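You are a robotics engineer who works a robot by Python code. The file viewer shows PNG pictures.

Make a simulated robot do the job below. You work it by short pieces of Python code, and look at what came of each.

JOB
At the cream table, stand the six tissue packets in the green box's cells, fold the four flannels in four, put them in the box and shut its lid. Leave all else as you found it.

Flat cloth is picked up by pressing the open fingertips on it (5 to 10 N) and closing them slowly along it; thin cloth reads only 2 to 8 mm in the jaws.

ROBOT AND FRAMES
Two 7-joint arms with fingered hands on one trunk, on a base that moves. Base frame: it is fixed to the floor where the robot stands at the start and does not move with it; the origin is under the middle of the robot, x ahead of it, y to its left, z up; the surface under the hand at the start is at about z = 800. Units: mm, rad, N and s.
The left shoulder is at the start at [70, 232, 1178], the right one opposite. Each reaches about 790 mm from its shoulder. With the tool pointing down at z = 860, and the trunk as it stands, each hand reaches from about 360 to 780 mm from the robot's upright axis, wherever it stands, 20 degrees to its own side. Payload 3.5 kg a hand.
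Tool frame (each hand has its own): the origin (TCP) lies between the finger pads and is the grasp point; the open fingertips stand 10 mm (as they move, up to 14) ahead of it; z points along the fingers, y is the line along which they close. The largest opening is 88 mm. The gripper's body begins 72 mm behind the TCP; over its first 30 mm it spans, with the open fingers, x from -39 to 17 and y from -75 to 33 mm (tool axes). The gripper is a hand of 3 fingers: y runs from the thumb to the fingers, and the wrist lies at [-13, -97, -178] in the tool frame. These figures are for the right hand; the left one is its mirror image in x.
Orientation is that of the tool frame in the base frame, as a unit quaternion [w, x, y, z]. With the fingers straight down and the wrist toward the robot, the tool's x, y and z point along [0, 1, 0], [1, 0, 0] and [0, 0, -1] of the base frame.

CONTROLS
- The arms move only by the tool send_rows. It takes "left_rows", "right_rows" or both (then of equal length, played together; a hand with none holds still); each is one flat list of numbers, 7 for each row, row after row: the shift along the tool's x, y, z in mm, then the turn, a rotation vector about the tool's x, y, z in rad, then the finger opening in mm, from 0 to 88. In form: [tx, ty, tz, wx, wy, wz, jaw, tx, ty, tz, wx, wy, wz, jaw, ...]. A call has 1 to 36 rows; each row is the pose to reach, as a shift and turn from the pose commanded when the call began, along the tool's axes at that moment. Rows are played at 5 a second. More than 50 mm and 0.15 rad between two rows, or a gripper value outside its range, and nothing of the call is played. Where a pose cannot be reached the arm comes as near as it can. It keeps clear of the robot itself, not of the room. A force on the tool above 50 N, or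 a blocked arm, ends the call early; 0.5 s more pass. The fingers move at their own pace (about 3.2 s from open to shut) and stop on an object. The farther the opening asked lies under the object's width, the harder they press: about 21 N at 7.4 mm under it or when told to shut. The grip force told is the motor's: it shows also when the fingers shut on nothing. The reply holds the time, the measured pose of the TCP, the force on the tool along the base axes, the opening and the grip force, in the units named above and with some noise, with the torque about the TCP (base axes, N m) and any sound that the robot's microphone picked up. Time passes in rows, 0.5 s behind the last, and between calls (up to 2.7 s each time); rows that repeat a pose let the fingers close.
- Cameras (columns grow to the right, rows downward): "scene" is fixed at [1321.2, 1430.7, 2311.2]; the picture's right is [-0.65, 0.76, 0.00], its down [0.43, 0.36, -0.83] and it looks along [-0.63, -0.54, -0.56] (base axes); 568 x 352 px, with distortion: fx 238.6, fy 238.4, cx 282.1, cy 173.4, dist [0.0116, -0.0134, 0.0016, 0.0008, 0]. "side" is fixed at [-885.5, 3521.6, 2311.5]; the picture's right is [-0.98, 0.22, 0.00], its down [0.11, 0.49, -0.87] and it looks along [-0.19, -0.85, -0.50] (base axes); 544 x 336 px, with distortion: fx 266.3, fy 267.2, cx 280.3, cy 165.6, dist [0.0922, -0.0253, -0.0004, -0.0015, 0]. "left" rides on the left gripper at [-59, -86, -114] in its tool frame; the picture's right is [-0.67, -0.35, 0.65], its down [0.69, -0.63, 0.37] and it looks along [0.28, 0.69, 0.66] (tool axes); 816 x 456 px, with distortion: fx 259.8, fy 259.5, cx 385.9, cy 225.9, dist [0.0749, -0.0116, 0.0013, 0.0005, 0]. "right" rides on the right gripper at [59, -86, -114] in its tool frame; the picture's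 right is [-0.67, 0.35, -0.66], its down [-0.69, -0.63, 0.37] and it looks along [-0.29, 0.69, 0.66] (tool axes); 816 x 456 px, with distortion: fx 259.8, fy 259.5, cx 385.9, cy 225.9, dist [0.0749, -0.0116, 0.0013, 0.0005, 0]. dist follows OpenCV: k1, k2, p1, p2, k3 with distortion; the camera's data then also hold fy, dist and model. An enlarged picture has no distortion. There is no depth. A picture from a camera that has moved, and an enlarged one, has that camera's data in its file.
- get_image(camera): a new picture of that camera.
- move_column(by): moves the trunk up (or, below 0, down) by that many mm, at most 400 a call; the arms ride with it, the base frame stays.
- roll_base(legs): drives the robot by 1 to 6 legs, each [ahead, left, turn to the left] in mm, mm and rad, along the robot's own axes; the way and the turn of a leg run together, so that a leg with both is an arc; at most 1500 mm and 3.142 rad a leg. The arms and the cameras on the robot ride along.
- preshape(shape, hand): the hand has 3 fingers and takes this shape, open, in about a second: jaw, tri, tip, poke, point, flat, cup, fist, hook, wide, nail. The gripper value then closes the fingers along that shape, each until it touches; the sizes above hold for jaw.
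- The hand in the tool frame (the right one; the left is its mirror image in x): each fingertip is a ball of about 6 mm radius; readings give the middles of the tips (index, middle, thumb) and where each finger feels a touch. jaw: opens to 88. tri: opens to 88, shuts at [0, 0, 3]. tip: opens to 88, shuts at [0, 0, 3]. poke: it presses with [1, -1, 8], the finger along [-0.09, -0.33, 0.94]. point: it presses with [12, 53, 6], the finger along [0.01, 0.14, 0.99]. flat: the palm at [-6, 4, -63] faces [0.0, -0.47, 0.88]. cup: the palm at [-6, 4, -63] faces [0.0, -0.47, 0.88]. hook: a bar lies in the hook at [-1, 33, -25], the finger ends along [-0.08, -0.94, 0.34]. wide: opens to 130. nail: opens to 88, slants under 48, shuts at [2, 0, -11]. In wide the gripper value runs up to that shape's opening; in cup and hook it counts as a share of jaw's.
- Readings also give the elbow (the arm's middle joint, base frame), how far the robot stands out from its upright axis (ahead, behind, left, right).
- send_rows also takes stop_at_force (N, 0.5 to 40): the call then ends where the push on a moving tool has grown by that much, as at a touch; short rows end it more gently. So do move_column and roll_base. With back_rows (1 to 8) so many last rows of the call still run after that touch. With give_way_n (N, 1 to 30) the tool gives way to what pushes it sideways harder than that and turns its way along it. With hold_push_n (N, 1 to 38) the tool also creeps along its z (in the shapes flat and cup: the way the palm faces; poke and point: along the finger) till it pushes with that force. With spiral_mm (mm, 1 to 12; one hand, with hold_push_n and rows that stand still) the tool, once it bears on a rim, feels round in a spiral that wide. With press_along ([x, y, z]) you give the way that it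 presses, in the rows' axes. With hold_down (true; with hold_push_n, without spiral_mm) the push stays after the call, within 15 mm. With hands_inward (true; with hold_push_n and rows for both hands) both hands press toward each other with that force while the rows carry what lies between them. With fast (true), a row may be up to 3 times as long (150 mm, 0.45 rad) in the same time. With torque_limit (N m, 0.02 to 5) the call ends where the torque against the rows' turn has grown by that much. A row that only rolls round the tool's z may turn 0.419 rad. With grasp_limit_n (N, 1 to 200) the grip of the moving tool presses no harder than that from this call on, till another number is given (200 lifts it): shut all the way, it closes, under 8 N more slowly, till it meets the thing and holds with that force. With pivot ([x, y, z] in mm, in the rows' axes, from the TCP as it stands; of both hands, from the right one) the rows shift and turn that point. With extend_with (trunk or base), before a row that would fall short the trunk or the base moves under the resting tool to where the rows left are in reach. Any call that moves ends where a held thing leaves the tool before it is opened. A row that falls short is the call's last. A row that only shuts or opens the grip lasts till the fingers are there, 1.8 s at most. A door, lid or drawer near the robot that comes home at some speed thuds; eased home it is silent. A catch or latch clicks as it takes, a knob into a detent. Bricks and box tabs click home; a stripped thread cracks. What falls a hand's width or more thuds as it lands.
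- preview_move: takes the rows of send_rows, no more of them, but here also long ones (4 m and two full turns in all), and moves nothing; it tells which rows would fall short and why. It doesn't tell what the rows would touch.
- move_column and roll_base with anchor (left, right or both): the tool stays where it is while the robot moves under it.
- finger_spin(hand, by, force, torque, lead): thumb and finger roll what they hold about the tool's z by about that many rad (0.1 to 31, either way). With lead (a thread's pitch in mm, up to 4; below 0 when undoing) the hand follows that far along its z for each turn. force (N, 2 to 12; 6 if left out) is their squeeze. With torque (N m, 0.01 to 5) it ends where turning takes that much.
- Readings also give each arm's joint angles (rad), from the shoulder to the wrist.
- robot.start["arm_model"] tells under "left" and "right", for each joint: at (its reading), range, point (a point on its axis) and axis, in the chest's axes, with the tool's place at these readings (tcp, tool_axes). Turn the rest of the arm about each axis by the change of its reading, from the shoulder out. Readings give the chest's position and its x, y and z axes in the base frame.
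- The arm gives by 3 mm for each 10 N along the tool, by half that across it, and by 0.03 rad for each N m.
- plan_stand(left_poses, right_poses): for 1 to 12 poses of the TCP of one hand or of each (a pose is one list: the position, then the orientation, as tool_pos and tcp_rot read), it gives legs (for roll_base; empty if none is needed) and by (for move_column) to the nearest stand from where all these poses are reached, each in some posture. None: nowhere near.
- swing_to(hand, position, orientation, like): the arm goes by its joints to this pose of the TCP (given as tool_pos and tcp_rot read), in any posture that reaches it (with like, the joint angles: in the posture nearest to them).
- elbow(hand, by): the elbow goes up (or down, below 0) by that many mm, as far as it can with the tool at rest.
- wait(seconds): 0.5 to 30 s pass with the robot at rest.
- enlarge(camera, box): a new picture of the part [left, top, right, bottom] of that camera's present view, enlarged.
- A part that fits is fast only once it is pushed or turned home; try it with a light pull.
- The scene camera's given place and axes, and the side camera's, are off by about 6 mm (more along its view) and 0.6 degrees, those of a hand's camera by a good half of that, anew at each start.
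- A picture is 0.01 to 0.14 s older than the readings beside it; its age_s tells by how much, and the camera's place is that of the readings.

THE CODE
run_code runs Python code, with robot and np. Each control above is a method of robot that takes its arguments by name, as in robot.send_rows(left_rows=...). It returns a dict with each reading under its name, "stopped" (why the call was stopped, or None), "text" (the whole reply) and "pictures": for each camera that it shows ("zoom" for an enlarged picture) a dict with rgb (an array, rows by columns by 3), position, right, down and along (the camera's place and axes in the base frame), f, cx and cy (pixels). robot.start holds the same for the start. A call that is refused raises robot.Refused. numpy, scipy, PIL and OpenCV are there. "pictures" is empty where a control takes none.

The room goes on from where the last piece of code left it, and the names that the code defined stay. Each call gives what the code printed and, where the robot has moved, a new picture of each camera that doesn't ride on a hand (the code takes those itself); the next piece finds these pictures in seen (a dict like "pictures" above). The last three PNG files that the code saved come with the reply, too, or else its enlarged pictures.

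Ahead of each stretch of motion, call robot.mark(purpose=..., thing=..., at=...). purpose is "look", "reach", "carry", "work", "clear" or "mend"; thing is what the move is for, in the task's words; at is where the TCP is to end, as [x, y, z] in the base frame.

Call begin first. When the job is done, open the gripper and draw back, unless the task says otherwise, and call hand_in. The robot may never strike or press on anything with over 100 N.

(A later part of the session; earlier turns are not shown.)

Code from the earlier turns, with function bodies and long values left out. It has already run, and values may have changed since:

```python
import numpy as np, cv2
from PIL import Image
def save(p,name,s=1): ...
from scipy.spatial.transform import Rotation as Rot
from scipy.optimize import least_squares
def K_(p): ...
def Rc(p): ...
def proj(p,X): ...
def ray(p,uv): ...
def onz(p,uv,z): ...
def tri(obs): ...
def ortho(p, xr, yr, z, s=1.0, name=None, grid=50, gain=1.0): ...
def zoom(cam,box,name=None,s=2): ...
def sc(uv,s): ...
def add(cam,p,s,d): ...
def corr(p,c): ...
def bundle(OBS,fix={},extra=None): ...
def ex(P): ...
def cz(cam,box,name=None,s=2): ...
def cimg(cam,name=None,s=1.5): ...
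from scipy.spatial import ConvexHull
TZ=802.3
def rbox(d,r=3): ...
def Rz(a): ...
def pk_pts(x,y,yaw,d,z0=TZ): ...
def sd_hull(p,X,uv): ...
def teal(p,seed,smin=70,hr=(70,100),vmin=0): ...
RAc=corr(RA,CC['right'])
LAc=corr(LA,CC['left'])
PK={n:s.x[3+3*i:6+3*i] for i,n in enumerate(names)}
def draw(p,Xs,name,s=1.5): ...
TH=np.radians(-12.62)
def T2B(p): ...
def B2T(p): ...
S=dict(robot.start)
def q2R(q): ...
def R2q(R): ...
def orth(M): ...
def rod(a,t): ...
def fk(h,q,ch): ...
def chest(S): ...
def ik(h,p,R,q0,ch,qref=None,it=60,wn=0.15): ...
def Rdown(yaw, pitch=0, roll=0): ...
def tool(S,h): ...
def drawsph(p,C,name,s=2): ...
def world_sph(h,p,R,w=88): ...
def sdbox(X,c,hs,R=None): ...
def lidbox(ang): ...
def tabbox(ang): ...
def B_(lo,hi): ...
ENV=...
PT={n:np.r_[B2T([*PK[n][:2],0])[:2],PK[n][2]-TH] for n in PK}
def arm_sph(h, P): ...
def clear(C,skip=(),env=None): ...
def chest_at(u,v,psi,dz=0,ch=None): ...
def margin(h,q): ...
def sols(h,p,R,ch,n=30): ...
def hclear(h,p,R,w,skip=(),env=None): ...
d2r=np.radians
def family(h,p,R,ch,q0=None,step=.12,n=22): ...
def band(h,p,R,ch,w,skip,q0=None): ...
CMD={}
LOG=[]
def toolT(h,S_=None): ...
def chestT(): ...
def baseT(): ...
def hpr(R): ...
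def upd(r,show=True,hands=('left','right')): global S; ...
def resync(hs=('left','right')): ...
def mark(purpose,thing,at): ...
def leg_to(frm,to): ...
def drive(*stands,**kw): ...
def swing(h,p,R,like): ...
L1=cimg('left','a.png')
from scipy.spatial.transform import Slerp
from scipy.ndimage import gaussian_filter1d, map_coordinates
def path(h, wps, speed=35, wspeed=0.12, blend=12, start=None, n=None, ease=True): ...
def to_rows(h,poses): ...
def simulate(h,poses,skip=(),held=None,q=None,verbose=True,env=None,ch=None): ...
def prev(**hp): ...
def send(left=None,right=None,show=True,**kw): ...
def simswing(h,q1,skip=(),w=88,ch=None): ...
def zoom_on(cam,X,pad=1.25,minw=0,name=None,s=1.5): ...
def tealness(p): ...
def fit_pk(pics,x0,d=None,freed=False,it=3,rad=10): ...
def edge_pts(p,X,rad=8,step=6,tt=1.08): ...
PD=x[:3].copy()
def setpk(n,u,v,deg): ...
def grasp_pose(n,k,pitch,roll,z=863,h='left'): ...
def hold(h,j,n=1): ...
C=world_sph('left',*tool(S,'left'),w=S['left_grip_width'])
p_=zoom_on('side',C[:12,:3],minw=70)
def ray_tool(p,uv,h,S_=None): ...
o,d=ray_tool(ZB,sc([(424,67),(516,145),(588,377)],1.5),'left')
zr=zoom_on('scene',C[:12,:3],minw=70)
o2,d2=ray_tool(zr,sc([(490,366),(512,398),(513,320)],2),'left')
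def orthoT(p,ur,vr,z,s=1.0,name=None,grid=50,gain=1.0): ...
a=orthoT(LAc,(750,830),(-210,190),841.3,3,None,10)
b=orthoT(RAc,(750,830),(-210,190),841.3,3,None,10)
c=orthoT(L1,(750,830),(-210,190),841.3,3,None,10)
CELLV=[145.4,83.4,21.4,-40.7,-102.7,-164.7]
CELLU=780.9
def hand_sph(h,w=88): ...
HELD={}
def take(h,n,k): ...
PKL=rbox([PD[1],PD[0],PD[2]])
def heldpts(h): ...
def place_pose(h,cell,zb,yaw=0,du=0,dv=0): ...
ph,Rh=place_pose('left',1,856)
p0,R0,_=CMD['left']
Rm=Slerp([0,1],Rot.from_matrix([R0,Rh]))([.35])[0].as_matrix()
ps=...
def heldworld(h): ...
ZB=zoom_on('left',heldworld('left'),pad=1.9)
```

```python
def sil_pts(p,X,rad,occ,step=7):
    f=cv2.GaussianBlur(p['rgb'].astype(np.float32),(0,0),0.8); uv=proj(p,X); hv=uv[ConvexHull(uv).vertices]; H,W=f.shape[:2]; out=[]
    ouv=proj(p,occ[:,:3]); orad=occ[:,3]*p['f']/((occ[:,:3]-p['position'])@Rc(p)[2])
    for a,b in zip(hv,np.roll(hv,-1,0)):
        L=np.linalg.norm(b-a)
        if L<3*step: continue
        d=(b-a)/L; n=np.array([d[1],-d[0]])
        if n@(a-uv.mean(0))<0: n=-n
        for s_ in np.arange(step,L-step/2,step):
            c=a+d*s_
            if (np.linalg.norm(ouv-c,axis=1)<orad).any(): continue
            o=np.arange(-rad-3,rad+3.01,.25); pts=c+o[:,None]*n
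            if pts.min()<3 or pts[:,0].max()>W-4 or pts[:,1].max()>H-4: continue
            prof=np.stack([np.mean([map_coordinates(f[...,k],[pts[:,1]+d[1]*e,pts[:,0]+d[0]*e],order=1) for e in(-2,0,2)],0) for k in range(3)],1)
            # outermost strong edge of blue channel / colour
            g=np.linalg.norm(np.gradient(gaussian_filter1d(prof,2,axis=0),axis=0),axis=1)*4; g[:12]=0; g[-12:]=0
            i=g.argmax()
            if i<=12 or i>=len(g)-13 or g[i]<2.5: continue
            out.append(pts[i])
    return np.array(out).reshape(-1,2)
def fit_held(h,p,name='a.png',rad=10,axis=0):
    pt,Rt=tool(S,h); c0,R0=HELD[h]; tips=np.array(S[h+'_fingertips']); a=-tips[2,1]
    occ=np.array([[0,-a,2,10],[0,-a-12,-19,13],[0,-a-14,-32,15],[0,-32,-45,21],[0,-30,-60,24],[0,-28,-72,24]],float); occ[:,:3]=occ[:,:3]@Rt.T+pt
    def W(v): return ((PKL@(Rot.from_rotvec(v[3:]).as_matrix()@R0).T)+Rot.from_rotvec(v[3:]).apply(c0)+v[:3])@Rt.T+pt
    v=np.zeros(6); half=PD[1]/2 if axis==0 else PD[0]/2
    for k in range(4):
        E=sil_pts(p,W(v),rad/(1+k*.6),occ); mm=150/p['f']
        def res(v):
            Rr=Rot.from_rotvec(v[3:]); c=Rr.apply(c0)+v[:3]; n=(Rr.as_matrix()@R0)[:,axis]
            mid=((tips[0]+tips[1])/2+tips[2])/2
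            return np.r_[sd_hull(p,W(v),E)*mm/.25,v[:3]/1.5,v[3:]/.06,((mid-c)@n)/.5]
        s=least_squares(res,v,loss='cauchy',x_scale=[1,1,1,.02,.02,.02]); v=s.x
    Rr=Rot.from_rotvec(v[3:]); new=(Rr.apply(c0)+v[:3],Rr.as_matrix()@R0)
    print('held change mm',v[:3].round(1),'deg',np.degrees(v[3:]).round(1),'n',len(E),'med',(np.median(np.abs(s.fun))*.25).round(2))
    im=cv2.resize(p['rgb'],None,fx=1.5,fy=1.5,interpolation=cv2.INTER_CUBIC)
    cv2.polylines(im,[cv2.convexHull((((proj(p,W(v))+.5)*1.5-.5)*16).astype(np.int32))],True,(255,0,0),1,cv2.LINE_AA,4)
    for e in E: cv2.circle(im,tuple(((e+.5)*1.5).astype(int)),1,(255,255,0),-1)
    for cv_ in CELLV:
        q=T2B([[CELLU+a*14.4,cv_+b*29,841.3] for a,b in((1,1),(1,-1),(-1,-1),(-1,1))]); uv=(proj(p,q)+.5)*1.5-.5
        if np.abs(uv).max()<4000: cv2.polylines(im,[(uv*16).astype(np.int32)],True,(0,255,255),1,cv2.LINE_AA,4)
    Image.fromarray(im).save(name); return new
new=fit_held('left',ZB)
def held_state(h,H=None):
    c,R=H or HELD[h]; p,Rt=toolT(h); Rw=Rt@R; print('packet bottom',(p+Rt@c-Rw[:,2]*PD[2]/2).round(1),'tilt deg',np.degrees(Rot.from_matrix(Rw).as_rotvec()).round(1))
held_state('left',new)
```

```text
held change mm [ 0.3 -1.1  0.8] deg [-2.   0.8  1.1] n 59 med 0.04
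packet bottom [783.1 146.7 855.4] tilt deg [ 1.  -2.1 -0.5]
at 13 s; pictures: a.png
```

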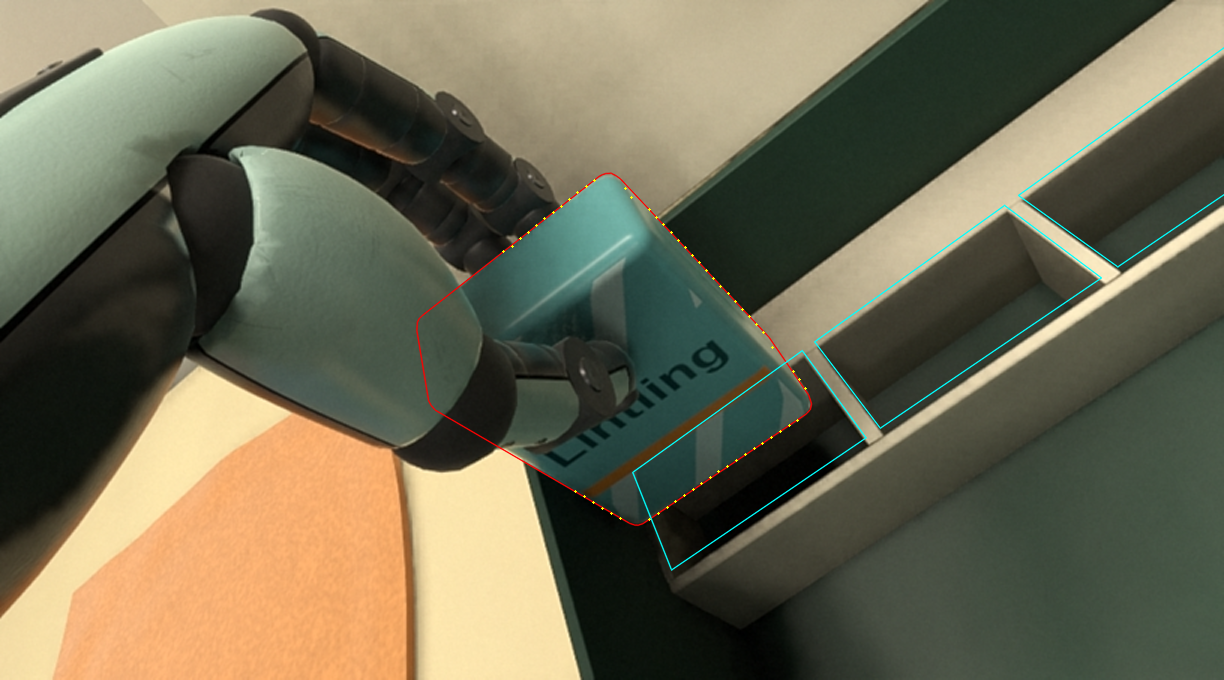

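```python
HELD['left']=new
def cell_meas(p,cell,z=841.3,name=None):
    v0=CELLV[cell-1]; s=8; ur=(755,825); vr=(v0-45,v0+45)
    im=orthoT(p,ur,vr,z,s,None,0).astype(float).mean(2)
    us=ur[1]-(np.arange(im.shape[0])+.5)/s; vs=vr[1]-(np.arange(im.shape[1])+.5)/s
    def edges(pr,xs):
        g=np.gradient(gaussian_filter1d(pr,1.5)); a=np.abs(g); idx=[i for i in range(2,len(g)-2) if a[i]>=a[i-2:i+3].max() and a[i]>0.25*a.max()]
        return [(round(float(xs[i]),1),int(np.sign(g[i]))) for i in idx]
    print('cell',cell,'u edges',edges(np.median(im[:,np.abs(vs-v0)<22],1),us),'v edges',edges(np.median(im[np.abs(us-776)<7],0),vs))
    if name: orthoT(p,ur,vr,z,s,name,10)
cell_meas(ZB,2); cell_meas(LAc,2); cell_meas(RAc,2); cell_meas(ZB,1,name='a.png')
```

```text
cell 2 u edges [(814.6, 1), (793.6, -1), (764.6, 1), (761.6, -1)] v edges [(116.8, 1), (112.8, -1), (55.0, 1), (51.0, -1)]
cell 2 u edges [(816.7, 1), (795.1, -1), (766.3, 1), (763.1, -1)] v edges [(116.7, 1), (112.2, -1), (54.5, 1), (50.1, -1)]
cell 2 u edges [(815.4, 1), (794.4, -1), (765.4, 1), (762.8, -1)] v edges [(116.3, 1), (112.2, -1), (56.3, -1), (54.5, 1), (50.2, -1), (48.5, 1)]
cell 1 u edges [(764.4, 1), (761.4, -1)] v edges [(116.8, 1), (112.8, -1)]
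at 13 s; pictures: a.png
```

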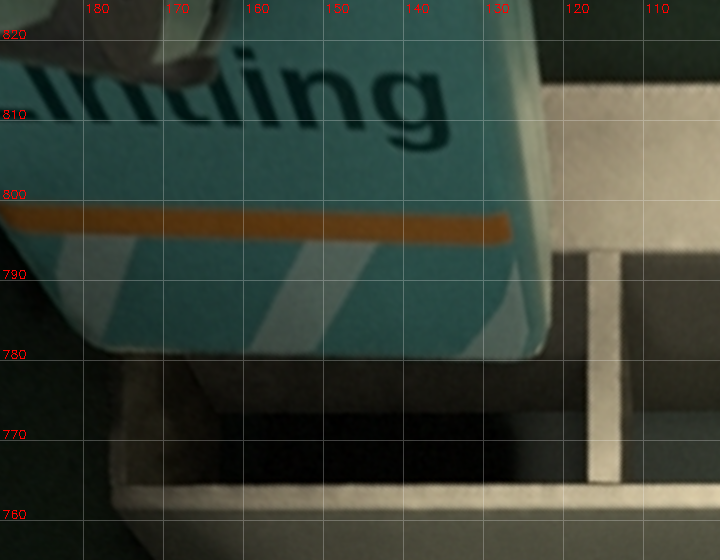

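```python
CELLU=779.3; CELLV=[v+.4 for v in CELLV]
ENV['bb']=B_((814.8,-200,TZ),(818,178,889)); ENV['ins']=B_((762,-197,TZ),(815,175,841))
def lidbox(ang):
    a=np.radians(ang); d=np.array([-np.cos(a),0,np.sin(a)]); n=np.array([np.sin(a),0,np.cos(a)])
    return (np.array([817.5,-10.5,889])+d*121.5+n*1.5,np.array([121.5,189,1.5]),np.array([d,[0,1,0],n]).T)
ENV['lid']=lidbox(110.1)
def place_pose(h,cell,zb,tilt=0,yaw=0,du=0,dv=0):
    Tl=Rot.from_rotvec([0,-d2r(tilt),0]).as_matrix(); R=Tl@Rz(d2r(yaw))@HELD[h][1].T
    piv=np.array([CELLU+du,CELLV[cell-1]+dv,(max(zb,805)+841)/2]); c=piv+Tl@np.array([0,0,zb+PD[2]/2-piv[2]])
    return c-R@HELD[h][0],R
a=place_pose('left',1,848); b=place_pose('left',1,826,1); c=place_pose('left',1,806.5,4)
ps=path('left',[(*a,0,5),(*b,0,6),(*c,0,5)],blend=6)
simulate('left',ps); print(clear(world_sph('left',*c,31)))
send(left=ps,stop_at_force=5)
ZB=zoom_on('left',heldworld('left'),pad=1.9,name='a.png'); print(S['left_fingertips'],S.get('left_touch'))
```

```text
sim left: n=10 hand (4.8, 'bb', 10, 9) arm (84.1, 'bl', 10, 9) held (1000000000.0,) ikerr 0.0 margin 0.98 q [ 0.96  0.58 -0.66  1.3   0.74 -1.06  1.1 ] el [ 396.  334. 1001.]
(-0.9, 'bb', 9)
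t 15.9 stopped: None | base [ 95.5   -11.41   -0.001] chest z 1155.4
   left_touch : [[-6.1, 10.0, 3.9], [8.8, 10.2, 2.2], [-0.6, -12.9, 3.3]]
   left joints allow a turn about the tool's z of : [1.396, -1.571]
  left [776.6 144.7 870.9] [ 0.4 13.4 -9.2] w 19.7 gf 5.5 F [ 1.2 -0.5  1.1] q [ 0.95  0.58 -0.65  1.32  0.74 -1.07  1.1 ] el [ 395.  335. 1000.]
   off target [ 0.   0.1 -0.3] [ 0.001  0.004 -0.002]
[[-5.9, 13.7, 3.0], [9.8, 14.9, 2.9], [0.0, -16.5, 2.2]] [[-6.1, 10.0, 3.9], [8.8, 10.2, 2.2], [-0.6, -12.9, 3.3]]
at 16 s; pictures: scene, side, a.png
```

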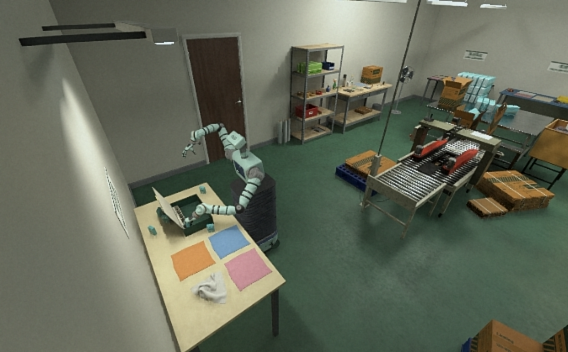

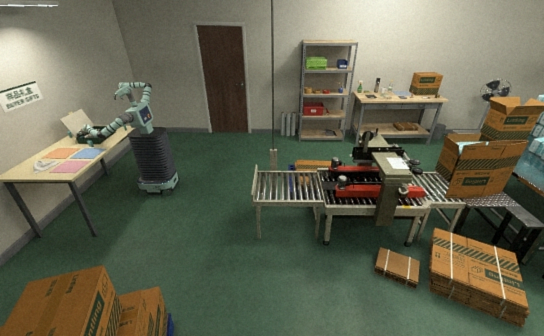

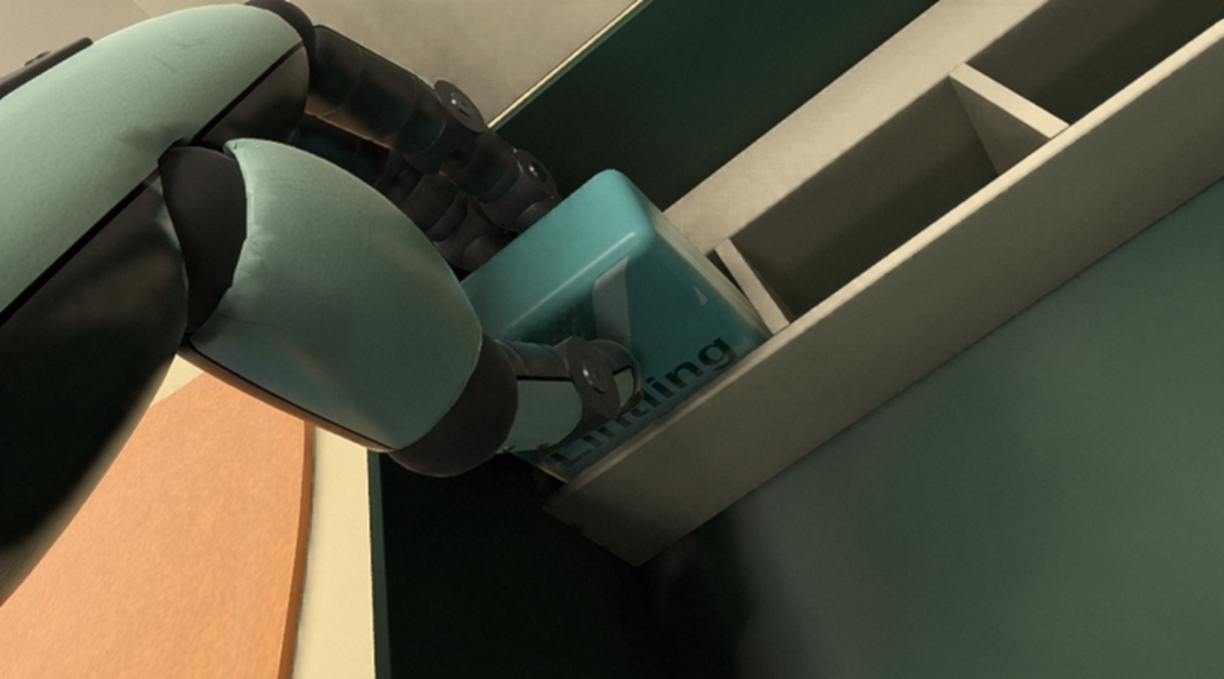

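```python
def placed(cell): ENV['p%d'%cell]=(np.array([CELLU,CELLV[cell-1],805.3+38.2]),np.array([12.3,26.8,38.2]),None)
placed(1)
def release_wps(h,w1=31,w2=38):
    p,R,_=CMD[h]; return [(p+[0,0,.5],R,w1,.25),(p+[0.5,0,10],R,w2-3,8),(p+[0,0,32],R,w2,20)]
for pit,rol in((14,-15),(14,-25),(8,-20),(14,0)):
    pA,RA_=grasp_pose('A',90,pit,rol)
    p0,R0,_=CMD['left']
    ps=path('left',[(p0+[0.5,0,10],R0,35,8),(p0+[0,0,45],R0,38,20),(pA+[5,0,70],RA_,44),(pA+[0,0,30],RA_,44,20),(pA,RA_,42,15)],start=(p0,R0,31))
    print(pit,rol); simulate('left',ps,skip=('A','p1','bb')); prev(left=ps)
```

```text
14 -15
sim left: n=18 hand (2.5, 'lid', 10, 0) arm (78.0, 'table', 5, 13) held (1000000000.0,) ikerr 0.0 margin 0.37 q [ 0.55  0.34 -0.38  1.84  0.41 -2.33  2.36] el [302. 301. 899.]
preview: every row is in reach 
14 -25
sim left: n=18 hand (2.5, 'lid', 10, 0) arm (84.4, 'table', 5, 12) held (1000000000.0,) ikerr 0.0 margin 0.51 q [ 0.46  0.4  -0.4   1.93  0.28 -2.1   2.35] el [277. 321. 893.]
preview: every row is in reach 
8 -20
sim left: n=18 hand (2.5, 'lid', 10, 0) arm (80.6, 'table', 5, 12) held (1000000000.0,) ikerr 0.0 margin 0.42 q [ 0.52  0.38 -0.34  1.9   0.5  -2.25  2.38] el [294. 316. 900.]
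preview: every row is in reach 
14 0
sim left: n=18 hand (2.5, 'lid', 10, 0) arm (75.6, 'table', 5, 15) held (1000000000.0,) ikerr 0.0 margin 0.08 q [ 0.66  0.23 -0.33  1.66  0.53 -2.62  2.37] el [332. 265. 910.]
preview: every row is in reach
at 16 s; pictures: scene, side
```

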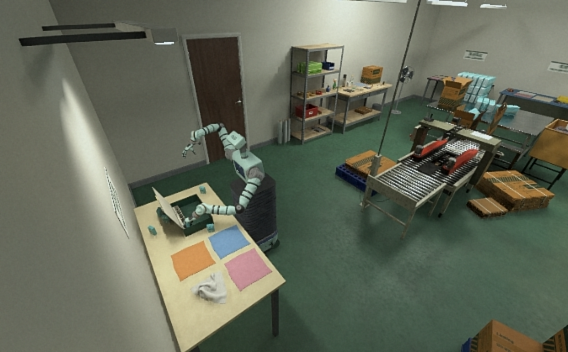

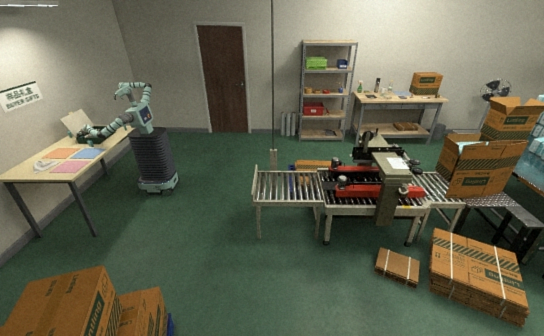

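```python
pA,RA_=grasp_pose('A',90,15,-15)
p0,R0,_=CMD['left']
ps=path('left',[(p0+[0.5,0,10],R0,35,8),(p0+[0,0,48],R0,38,20),(pA+[5,0,75],RA_,44),(pA+[0,0,30],RA_,44,20),(pA,RA_,42,15)],start=(p0,R0,31))
simulate('left',ps[4:],skip=('A',))
mark('clear','tissue packet',p0+[0,0,48])
send(left=hold('left',31,2)+ps[:4],show=False)
mark('reach','tissue packet',pA)
send(left=ps[4:])
ZB=zoom_on('left',pk_pts(*PK['A'],PD),pad=1.6); draw(ZB,[pk_pts(*PK['A'],PD)],'a.png')
Zs=cz('scene',[150,190,225,240],'b.png')
```

```text
sim left: n=14 hand (20.7, 'bl', 14, 13) arm (77.7, 'table', 5, 8) held (1000000000.0,) ikerr 0.0 margin 0.36 q [ 0.54  0.34 -0.39  1.84  0.38 -2.32  2.35] el [301. 300. 898.]
t 21.7 stopped: None | base [ 95.5   -11.41   -0.001] chest z 1155.3
   left joints allow a turn about the tool's z of : [2.094, -1.047]
  left [626.8 246.3 866. ] [ 65.9  15.2 -15.1] w 42.4 gf 0.0 F [ 1.4 -0.8  0.8] q [ 0.54  0.34 -0.38  1.85  0.38 -2.33  2.35] el [300. 301. 897.]
   off target [-0.5  0.1  0.2] [ 0.002 -0.003 -0.001]
at 22 s; pictures: scene, side, a.png, b.png
```

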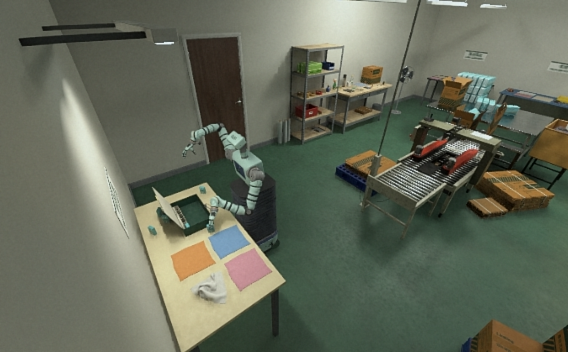

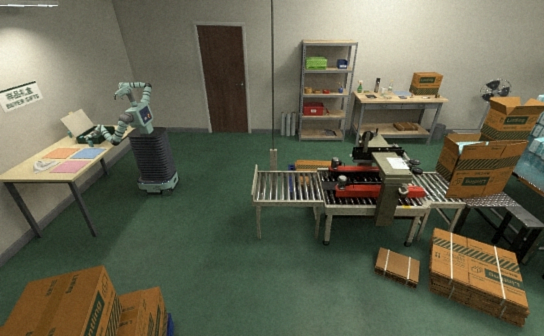

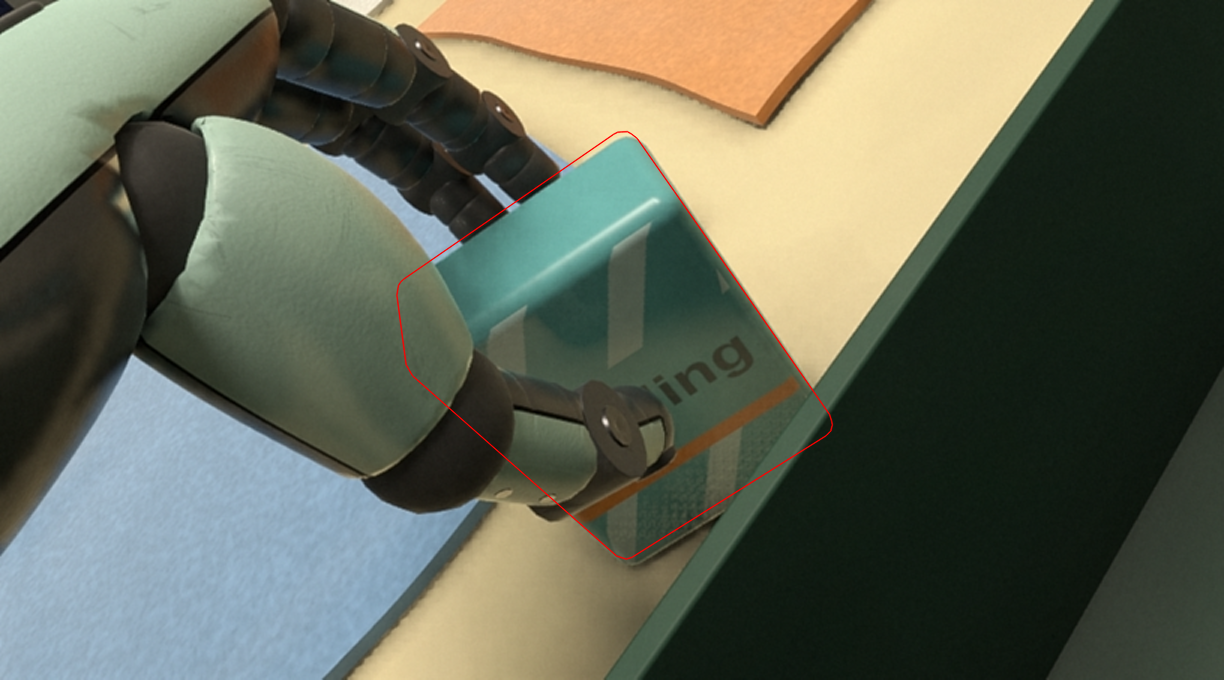

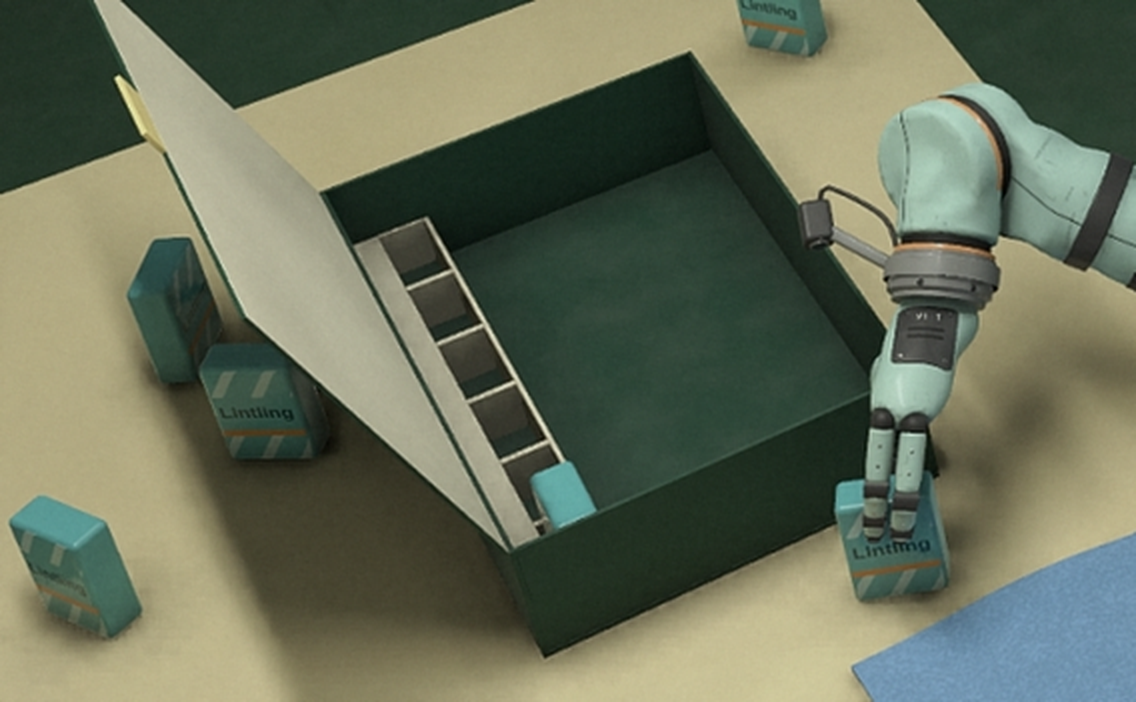

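```python
send(left=hold('left',0,2),grasp_limit_n=6)
setpk('A',627.2,245.8,-24.1)
take('left','A',90)
ph,Rh=place_pose('left',2,855)
p0,R0,_=CMD['left']
Rm=Slerp([0,1],Rot.from_matrix([R0,Rh]))([.3])[0].as_matrix()
ps=path('left',[(p0+[0,0,25],R0,0,20),(p0+[5,-5,112],Rm,0),(np.array([725,95,975.]),Rh,0),(ph+[-6,0,25],Rh,0,25),(ph,Rh,0,18)])
simulate('left',ps[2:],held=heldpts('left'))
mark('carry','tissue packet',ph)
send(left=ps)
ZB=zoom_on('left',heldworld('left'),pad=1.9); new=fit_held('left',ZB,rad=12); held_state('left',new); cell_meas(ZB,3); print(S['left_fingertips'],S.get('left_touch'))
```

```text
t 23.2 stopped: None | base [ 95.5   -11.41   -0.001] chest z 1155.2
   left_mean force : [1.2, -1.06, 0.93]
   left_touch : [[-5.6, 9.6, 2.1], [8.6, 9.4, 2.0], [0.8, -14.3, 2.8]]
   right_mean force : [0.19, 0.17, 2.43]
   left joints allow a turn about the tool's z of : [2.094, -1.047]
  left [627.  246.1 866. ] [ 65.9  15.  -15. ] w 21.7 gf 6.1 F [ 1.4 -0.7  0.8] q [ 0.54  0.34 -0.38  1.85  0.38 -2.33  2.35] el [300. 301. 897.]
   off target [-0.4 -0.1  0.2] [-0.    -0.001 -0.   ]
sim left: n=14 hand (19.7, 'lid', 10, 13) arm (84.6, 'table', 5, 0) held (10.7, 'p1', 6, 11) ikerr 0.0 margin 0.44 q [ 1.01  0.47 -0.57  1.32  0.75 -1.14  1.12] el [ 409.  302. 1003.]
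t 26.9 stopped: None | base [ 95.403 -11.432  -0.001] chest z 1155.9
   left_touch : [[-5.1, 9.4, 1.7], [8.9, 10.1, 1.9], [0.1, -13.2, 3.0]]
   left joints allow a turn about the tool's z of : [1.396, -1.571]
  left [779.7  83.6 918.3] [ -0.   15.1 -14.9] w 20.9 gf 6.0 F [ 1.9 -0.2  1.2] q [ 0.99  0.46 -0.54  1.34  0.74 -1.16  1.11] el [406. 300. 998.]
   off target [ 0.2 -0.6 -0.4] [ 0.002 -0.002  0.   ]
held change mm [-0.8 -2.7 -0.8] deg [-3.8  0.9  1.2] n 58 med 0.09
packet bottom [781.1  83.8 855. ] tilt deg [ 1.  -4.   0.1]
cell 3 u edges [(814.4, 1), (793.4, -1), (764.4, 1), (761.4, -1)] v edges [(54.9, 1), (50.9, -1), (-6.9, 1), (-11.0, -1)]
[[-5.1, 13.8, 2.5], [9.1, 14.5, 3.3], [-1.1, -17.5, 2.5]] [[-5.1, 9.4, 1.7], [8.9, 10.1, 1.9], [0.1, -13.2, 3.0]]
at 27 s; pictures: scene, side, a.png
```

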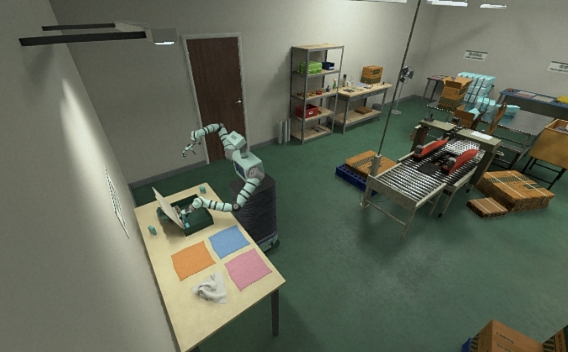

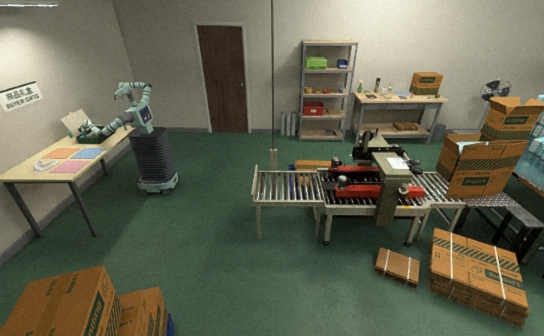

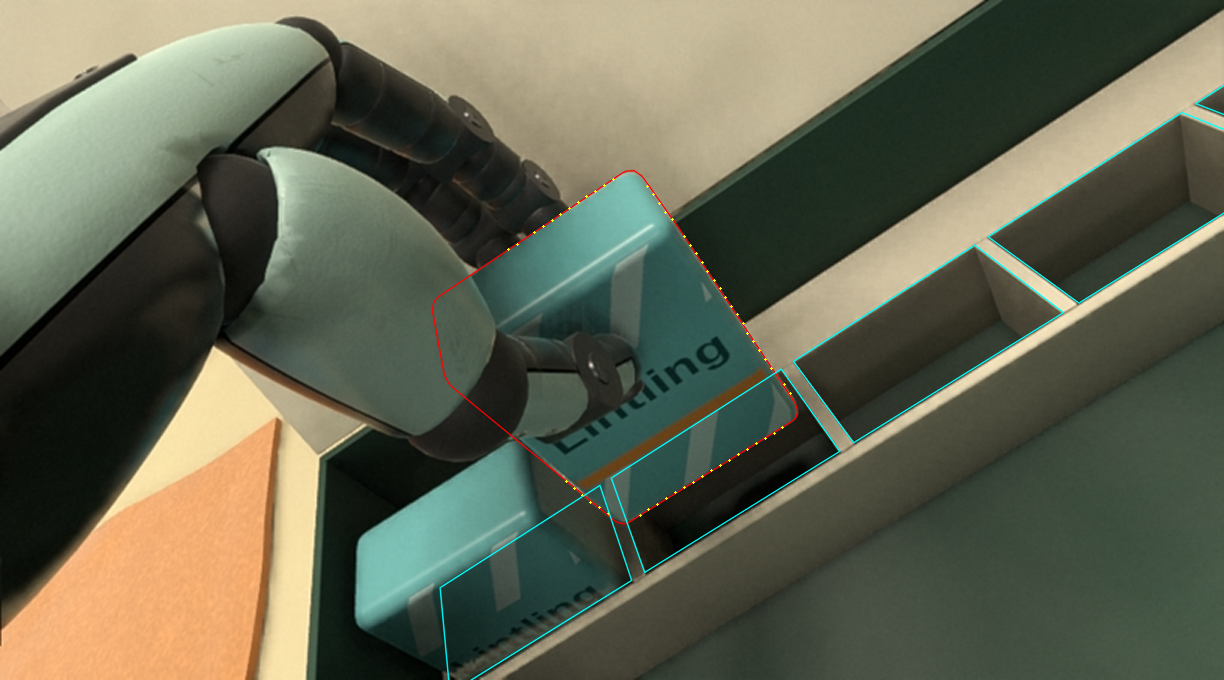

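```python
HELD['left']=new; CELLU=779.1
a=place_pose('left',2,848,2); b=place_pose('left',2,826,2); c=place_pose('left',2,806.5,4)
ps=path('left',[(*a,0,5),(*b,0,6),(*c,0,5)],blend=6)
simulate('left',ps); print(clear(world_sph('left',*c,31)))
r=send(left=ps,stop_at_force=5)
ZB=zoom_on('left',heldworld('left'),pad=1.9,name='a.png')
if not r['stopped']:
    placed(2); p0,R0,_=CMD['left']
    park=np.array([590,230,1000.]); Rp=Rdown(d2r(-15),d2r(10))
    ps=path('left',[(p0+[0.5,0,10],R0,35,8),(p0+[0,0,48],R0,38,20),(p0+[-50,30,95],R0,44),(park,Rp,44)],start=(p0,R0,31))
    simulate('left',ps[4:])
    mark('clear','tissue packet',park)
    send(left=hold('left',31,2)+ps)
pC,RC_=grasp_pose('C',90,14,0,h='right'); preC=pC+[15,-18,70]
fam=family('right',preC,RC_,chestT())
for q,P in fam[::2]: print(q.round(2),P[3].round(),round(margin('right',q),2))
print(S['right_joint angles'])
```

```text
sim left: n=10 hand (1.5, 'bb', 10, 9) arm (67.1, 'bl', 9, 9) held (1000000000.0,) ikerr 0.0 margin 0.83 q [ 0.94  0.43 -0.57  1.24  0.66 -0.99  1.06] el [397. 295. 982.]
(-3.5, 'bb', 9)
t 29.4 stopped: None | base [ 95.5   -11.41   -0.001] chest z 1155.9
   left_touch : [[-4.6, 9.4, 1.6], [8.9, 10.0, 2.1], [-0.8, -13.0, 2.8]]
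   left joints allow a turn about the tool's z of : [0.524, -1.571]
  left [778.9  84.8 869.8] [  0.1  15.1 -15.8] w 20.9 gf 5.9 F [ 2.  -1.6  1.4] q [ 0.94  0.43 -0.56  1.26  0.66 -1.    1.06] el [395. 296. 981.]
   off target [-0.   0.1  0. ] [ 0.003 -0.001  0.   ]
sim left: n=8 hand (46.2, 'lid', 8, 0) arm (126.6, 'bl', 9, 0) held (1000000000.0,) ikerr 0.0 margin 0.32 q [ 0.63  1.05 -0.24  2.19  1.35 -1.63  1.1 ] el [ 297.  468. 1036.]
t 33.5 stopped: None | base [ 95.403 -11.432  -0.001] chest z 1155.4
   left joints allow a turn about the tool's z of : [2.269, -1.047]
  left [ 590.1  230.4 1000.1] [-14.9  10.1   0.2] w 42.7 gf 0.0 F [ 2.4 -1.2 -0.2] q [ 0.64  1.09 -0.27  2.2   1.36 -1.6   1.12] el [ 296.  474. 1047.]
   off target [0.1 0.4 0.1] [ 0.003 -0.002  0.002]
[ 2.08  1.78 -2.49  2.25  0.51 -0.06  1.03] [ 223. -526. 1260.] 0.07
[ 1.97  1.8  -2.37  2.25  0.83 -0.08  0.72] [ 220. -529. 1255.] 0.2
[ 1.76  1.82 -2.13  2.26  1.07 -0.11  0.49] [ 215. -532. 1247.] 0.25
[ 1.47  1.83 -1.81  2.27  1.21 -0.15  0.37] [ 211. -535. 1238.] 0.24
[ 1.15  1.83 -1.47  2.27  1.31 -0.18  0.31] [ 207. -538. 1231.] 0.24
[ 0.84  1.82 -1.12  2.27  1.38 -0.22  0.26] [ 203. -540. 1222.] 0.25
[ 0.52  1.8  -0.77  2.25  1.44 -0.27  0.22] [ 197. -543. 1210.] 0.26
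[ 0.23  1.72 -0.43  2.24  1.51 -0.38  0.18] [ 188. -548. 1186.] 0.28
[ 0.05  1.53 -0.14  2.22  1.56 -0.61  0.16] [ 173. -551. 1133.] 0.29
[ 0.02  1.25  0.04  2.22  1.6  -0.95  0.16] [ 161. -537. 1056.] 0.29
[ 0.06  0.96  0.17  2.23  1.63 -1.31  0.18] [ 163. -501.  982.] 0.29
[ 0.14  0.68  0.29  2.23  1.67 -1.66  0.21] [ 178. -446.  923.] 0.28
[ 0.23  0.42  0.42  2.24  1.73 -2.03  0.25] [ 204. -382.  885.] 0.28
[ 0.34  0.2   0.56  2.24  1.81 -2.39  0.33] [ 236. -318.  870.] 0.27
[ 0.46  0.04  0.69  2.25  1.96 -2.75  0.47] [ 264. -268.  873.] 0.11
[0.522, 2.292, -0.11, 1.974, 2.379, -1.159, 0.778]
at 33 s; pictures: scene, side, a.png
```

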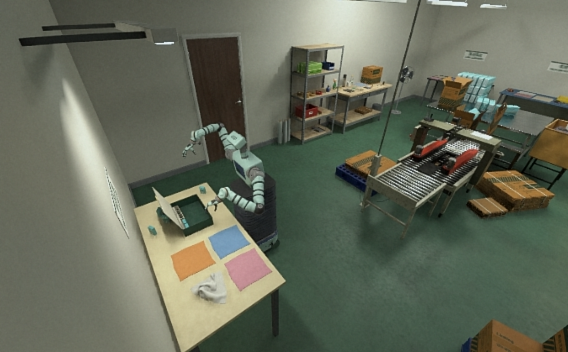

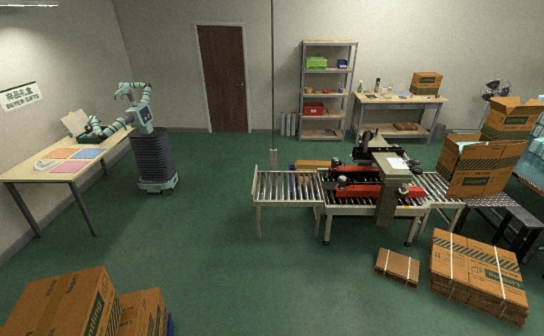

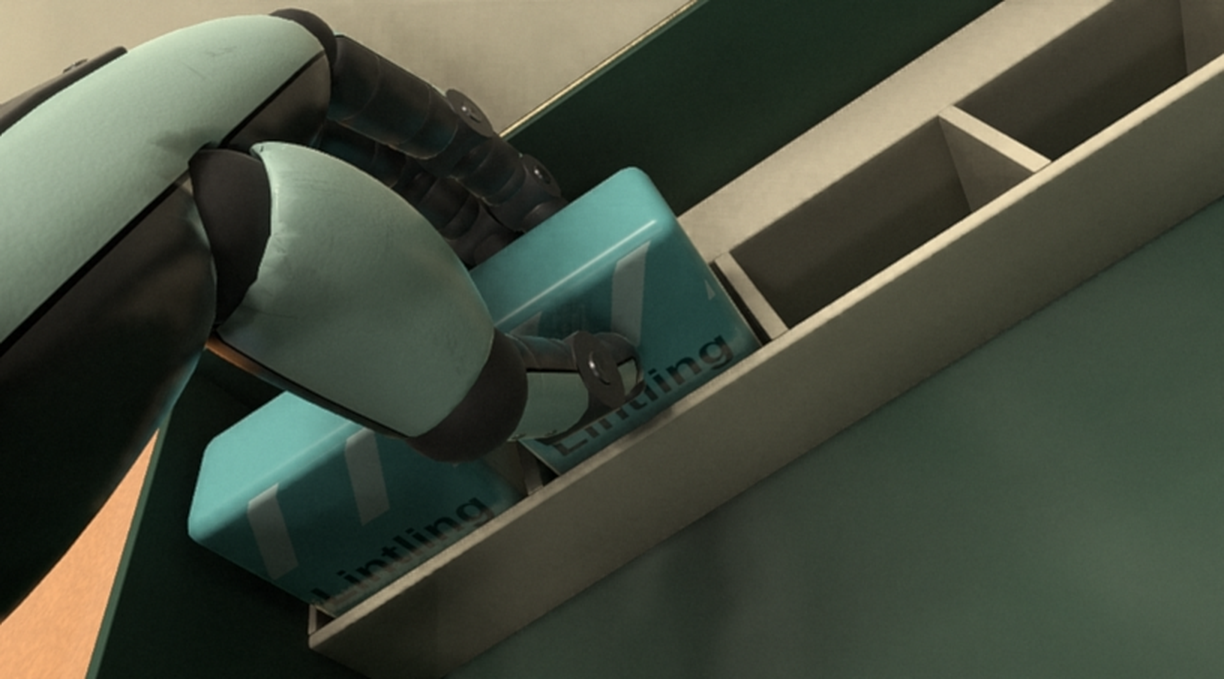

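```python
pC,RC_=grasp_pose('C',90,15,10,h='right'); preC=pC+[12,-15,65]
q1=ik('right',preC,RC_,[0.04,1.1,0.1,2.22,1.6,-1.13,0.17],chestT())[0]
if simswing('right',q1)>25:
    mark('reach','tissue packet',pC)
    swing('right',preC,RC_,q1)
    Zc=zoom_on('right',pk_pts(*PK['C'],PD)); xC,_,_=fit_pk([Zc],PK['C'],rad=14)
    t=B2T([*xC[:2],0]); 
    if np.linalg.norm(t[:2]-PT['C'][:2])<3: setpk('C',t[0],t[1],np.degrees(xC[2]-TH))
    pC,RC_=grasp_pose('C',90,15,10,h='right')
    ps=path('right',[(pC+[2,-2,30],RC_,50,12),(pC,RC_,44,10)])
    simulate('right',ps,'C'); send(right=ps)
    ZB=zoom_on('right',pk_pts(*PK['C'],PD),pad=1.6); draw(ZB,[pk_pts(*PK['C'],PD)],'a.png')
    cimg('left','b.png')
```

```text
[[511, -380, 1196], [517, -376, 1163], [522, -370, 1130], [524, -363, 1100], [524, -355, 1070], [524, -346, 1042], [522, -337, 1016], [519, -327, 992], [515, -317, 970], [510, -307, 949], [506, -297, 931]] (45.5, 'C', 2, np.float64(1.0))
t 36.2 stopped: None | base [ 95.5   -11.41   -0.001] chest z 1155.3
  right [ 505.8 -297.9  931.2] [38.7 15.1 10. ] w 87.6 gf 0.1 F [0.3 0.7 0.9] q [ 0.04  1.14  0.09  2.13  1.85 -1.07  0.05] el [ 161. -527. 1027.]
fit [ 494.52 -282.18] -51.11 [53.59 24.65 76.42] n [118] med 0.14472314904587386
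sim right: n=8 hand (47.9, 'table', 2, 7) arm (159.5, 'table', 10, 7) held (1000000000.0,) ikerr 0.0 margin 0.38 q [-0.01  1.   -0.02  2.1   1.69 -1.02 -0.06] el [ 145. -504.  985.]
t 38.2 stopped: None | base [ 95.5   -11.41   -0.001] chest z 1155.3
   right joints allow a turn about the tool's z of : [1.745, -4.363]
  right [ 493.3 -282.2  866.1] [38.7 15.  10. ] w 43.4 gf 0.0 F [ 0.4 -0.   1.9] q [-0.02  1.01 -0.02  2.11  1.69 -1.   -0.05] el [ 143. -507.  989.]
   off target [-0.5 -0.   0.2] [ 0.     0.001 -0.003]
at 38 s; pictures: scene, side, a.png, b.png
```

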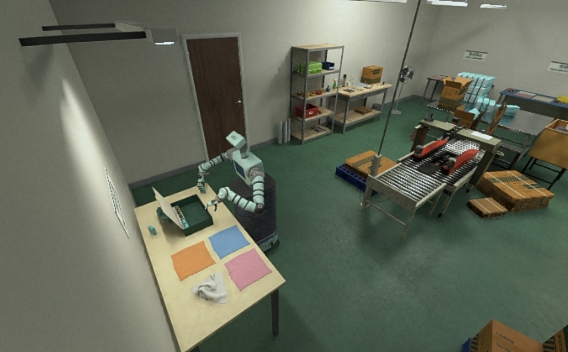

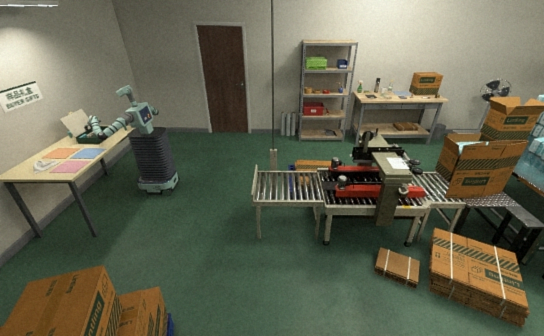

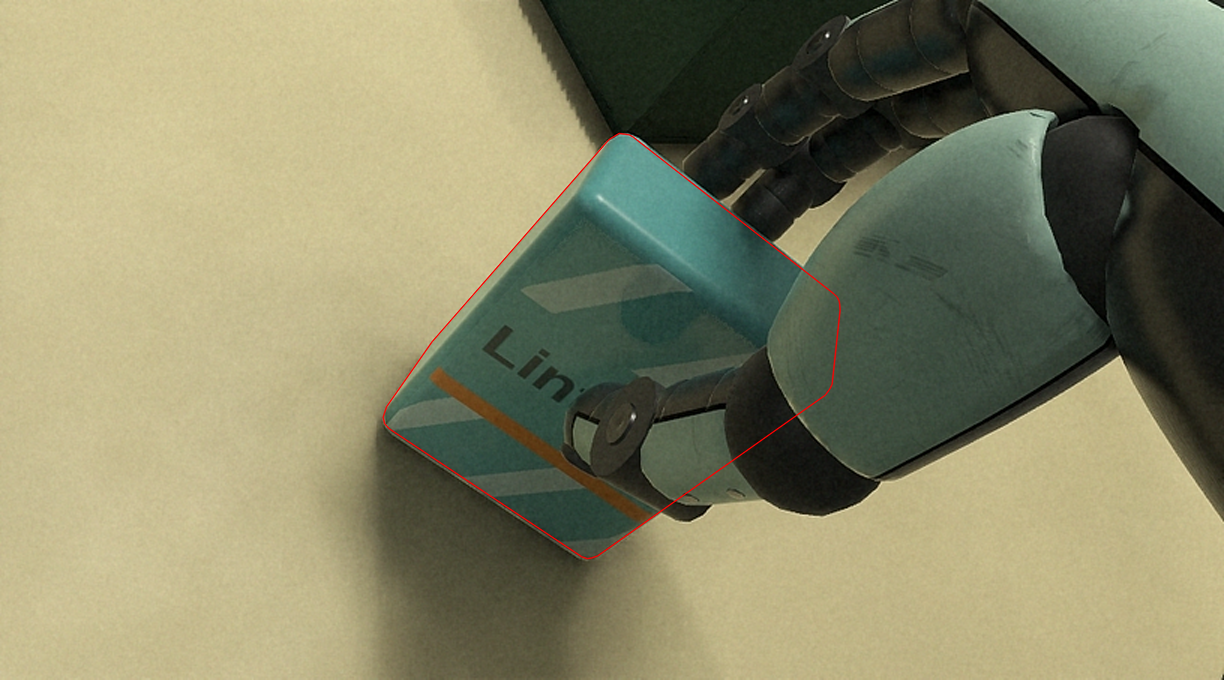

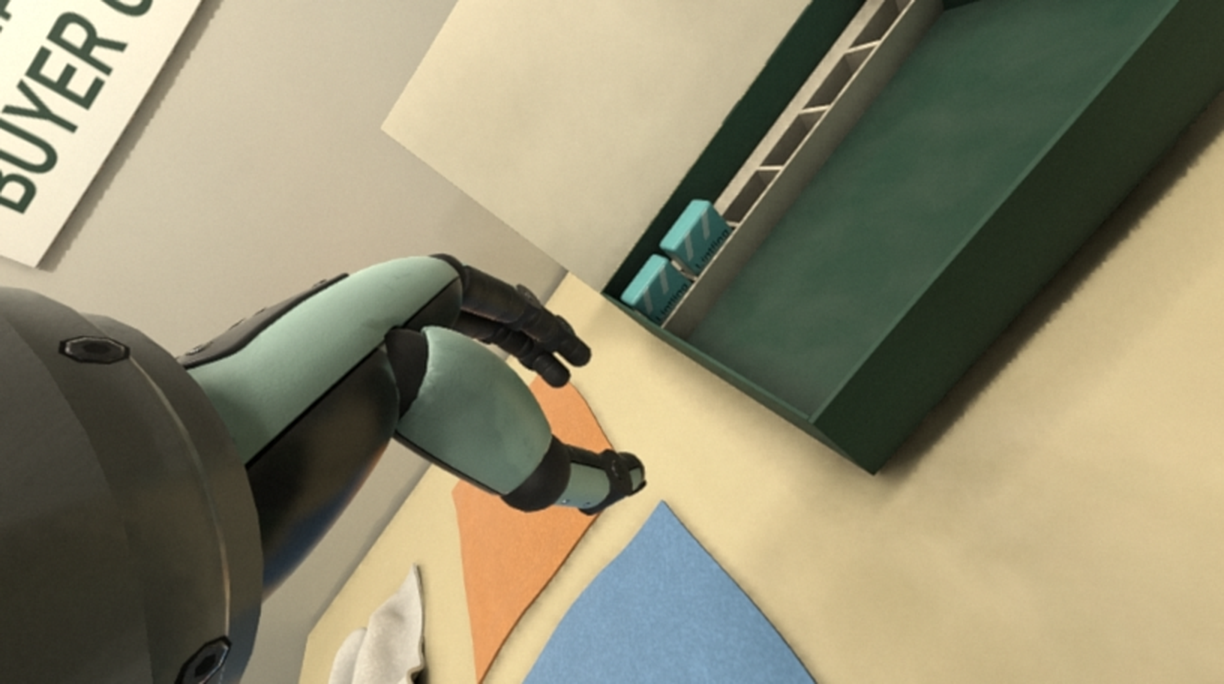

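```python
send(right=hold('right',0,2),grasp_limit_n=6)
take('right','C',90)
ph,Rh=place_pose('right',3,855)
p0,R0,_=CMD['right']
Rm=Slerp([0,1],Rot.from_matrix([R0,Rh]))([.15])[0].as_matrix()
ps=path('right',[(p0+[0,0,25],R0,0,20),(p0+[25,20,115],Rm,0),(np.array([725,0,975.]),Rh,0),(ph+[-6,-2,25],Rh,0,25),(ph,Rh,0,18)])
simulate('right',ps[2:],held=heldpts('right')); prev(right=ps)
mark('carry','tissue packet',ph)
send(right=ps)
ZB=zoom_on('right',heldworld('right'),pad=1.9); new=fit_held('right',ZB,rad=12); held_state('right',new); cell_meas(ZB,3); cell_meas(ZB,4)
ZL=zoom_on('left',heldworld('right'),pad=2.5); 
H0=HELD['right']; HELD['right']=new; draw(ZL,[heldworld('right')],'b.png')
```

```text
t 40.1 stopped: None | base [ 95.5   -11.41   -0.001] chest z 1155.3
   left_mean force : [1.39, -0.23, -0.14]
   right_mean force : [0.44, 0.05, 1.99]
   right_touch : [[5.0, 11.3, 2.2], [-9.8, 11.7, 1.5], [0.0, -11.6, 3.1]]
   right joints allow a turn about the tool's z of : [1.745, -4.363]
  right [ 493.4 -282.2  866.3] [38.7 15.  10. ] w 21.4 gf 6.0 F [0.4 0.1 1.9] q [-0.02  1.01 -0.02  2.11  1.69 -1.   -0.05] el [ 143. -507.  989.]
   off target [-0.4 -0.   0.4] [ 0.     0.001 -0.003]
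sim right: n=17 hand (21.7, 'lid', 10, 16) arm (121.4, 'bf', 8, 16) held (11.4, 'p2', 2, 16) ikerr 0.0 margin 0.27 q [ 1.26  0.21 -0.81  1.04  0.62 -1.19  1.39] el [ 438. -224. 1041.]
preview: every row is in reach 
t 44.9 stopped: None | base [ 95.5   -11.41   -0.001] chest z 1154.7
   right_touch : [[4.9, 11.7, 2.4], [-8.4, 11.7, 1.4], [0.5, -12.2, 4.0]]
   right joints allow a turn about the tool's z of : [0.873, -1.222]
  right [778.4  22.  919.2] [-0.1 14.8 10. ] w 19.2 gf 6.2 F [1.8 1.6 1.4] q [ 1.24  0.21 -0.76  1.07  0.6  -1.23  1.37] el [ 436. -226. 1035.]
   off target [ 0.2 -0.5  0.2] [0.    0.003 0.001]
held change mm [-0.1 -0.6 -0.3] deg [-3.2  1.1 -0.6] n 55 med 0.06
packet bottom [782.2  22.4 855.5] tilt deg [ 1.1 -3.1  0.4]
cell 3 u edges [(767.6, 1), (764.7, -1)] v edges [(57.0, 1), (56.4, -1), (54.2, 1), (50.2, -1), (-7.9, 1), (-11.8, -1)]
cell 4 u edges [(816.9, 1), (796.2, -1), (767.1, 1), (764.2, -1)] v edges [(-7.9, 1), (-11.7, -1), (-70.0, 1), (-73.9, -1)]
at 45 s; pictures: scene, side, a.png, b.png
```

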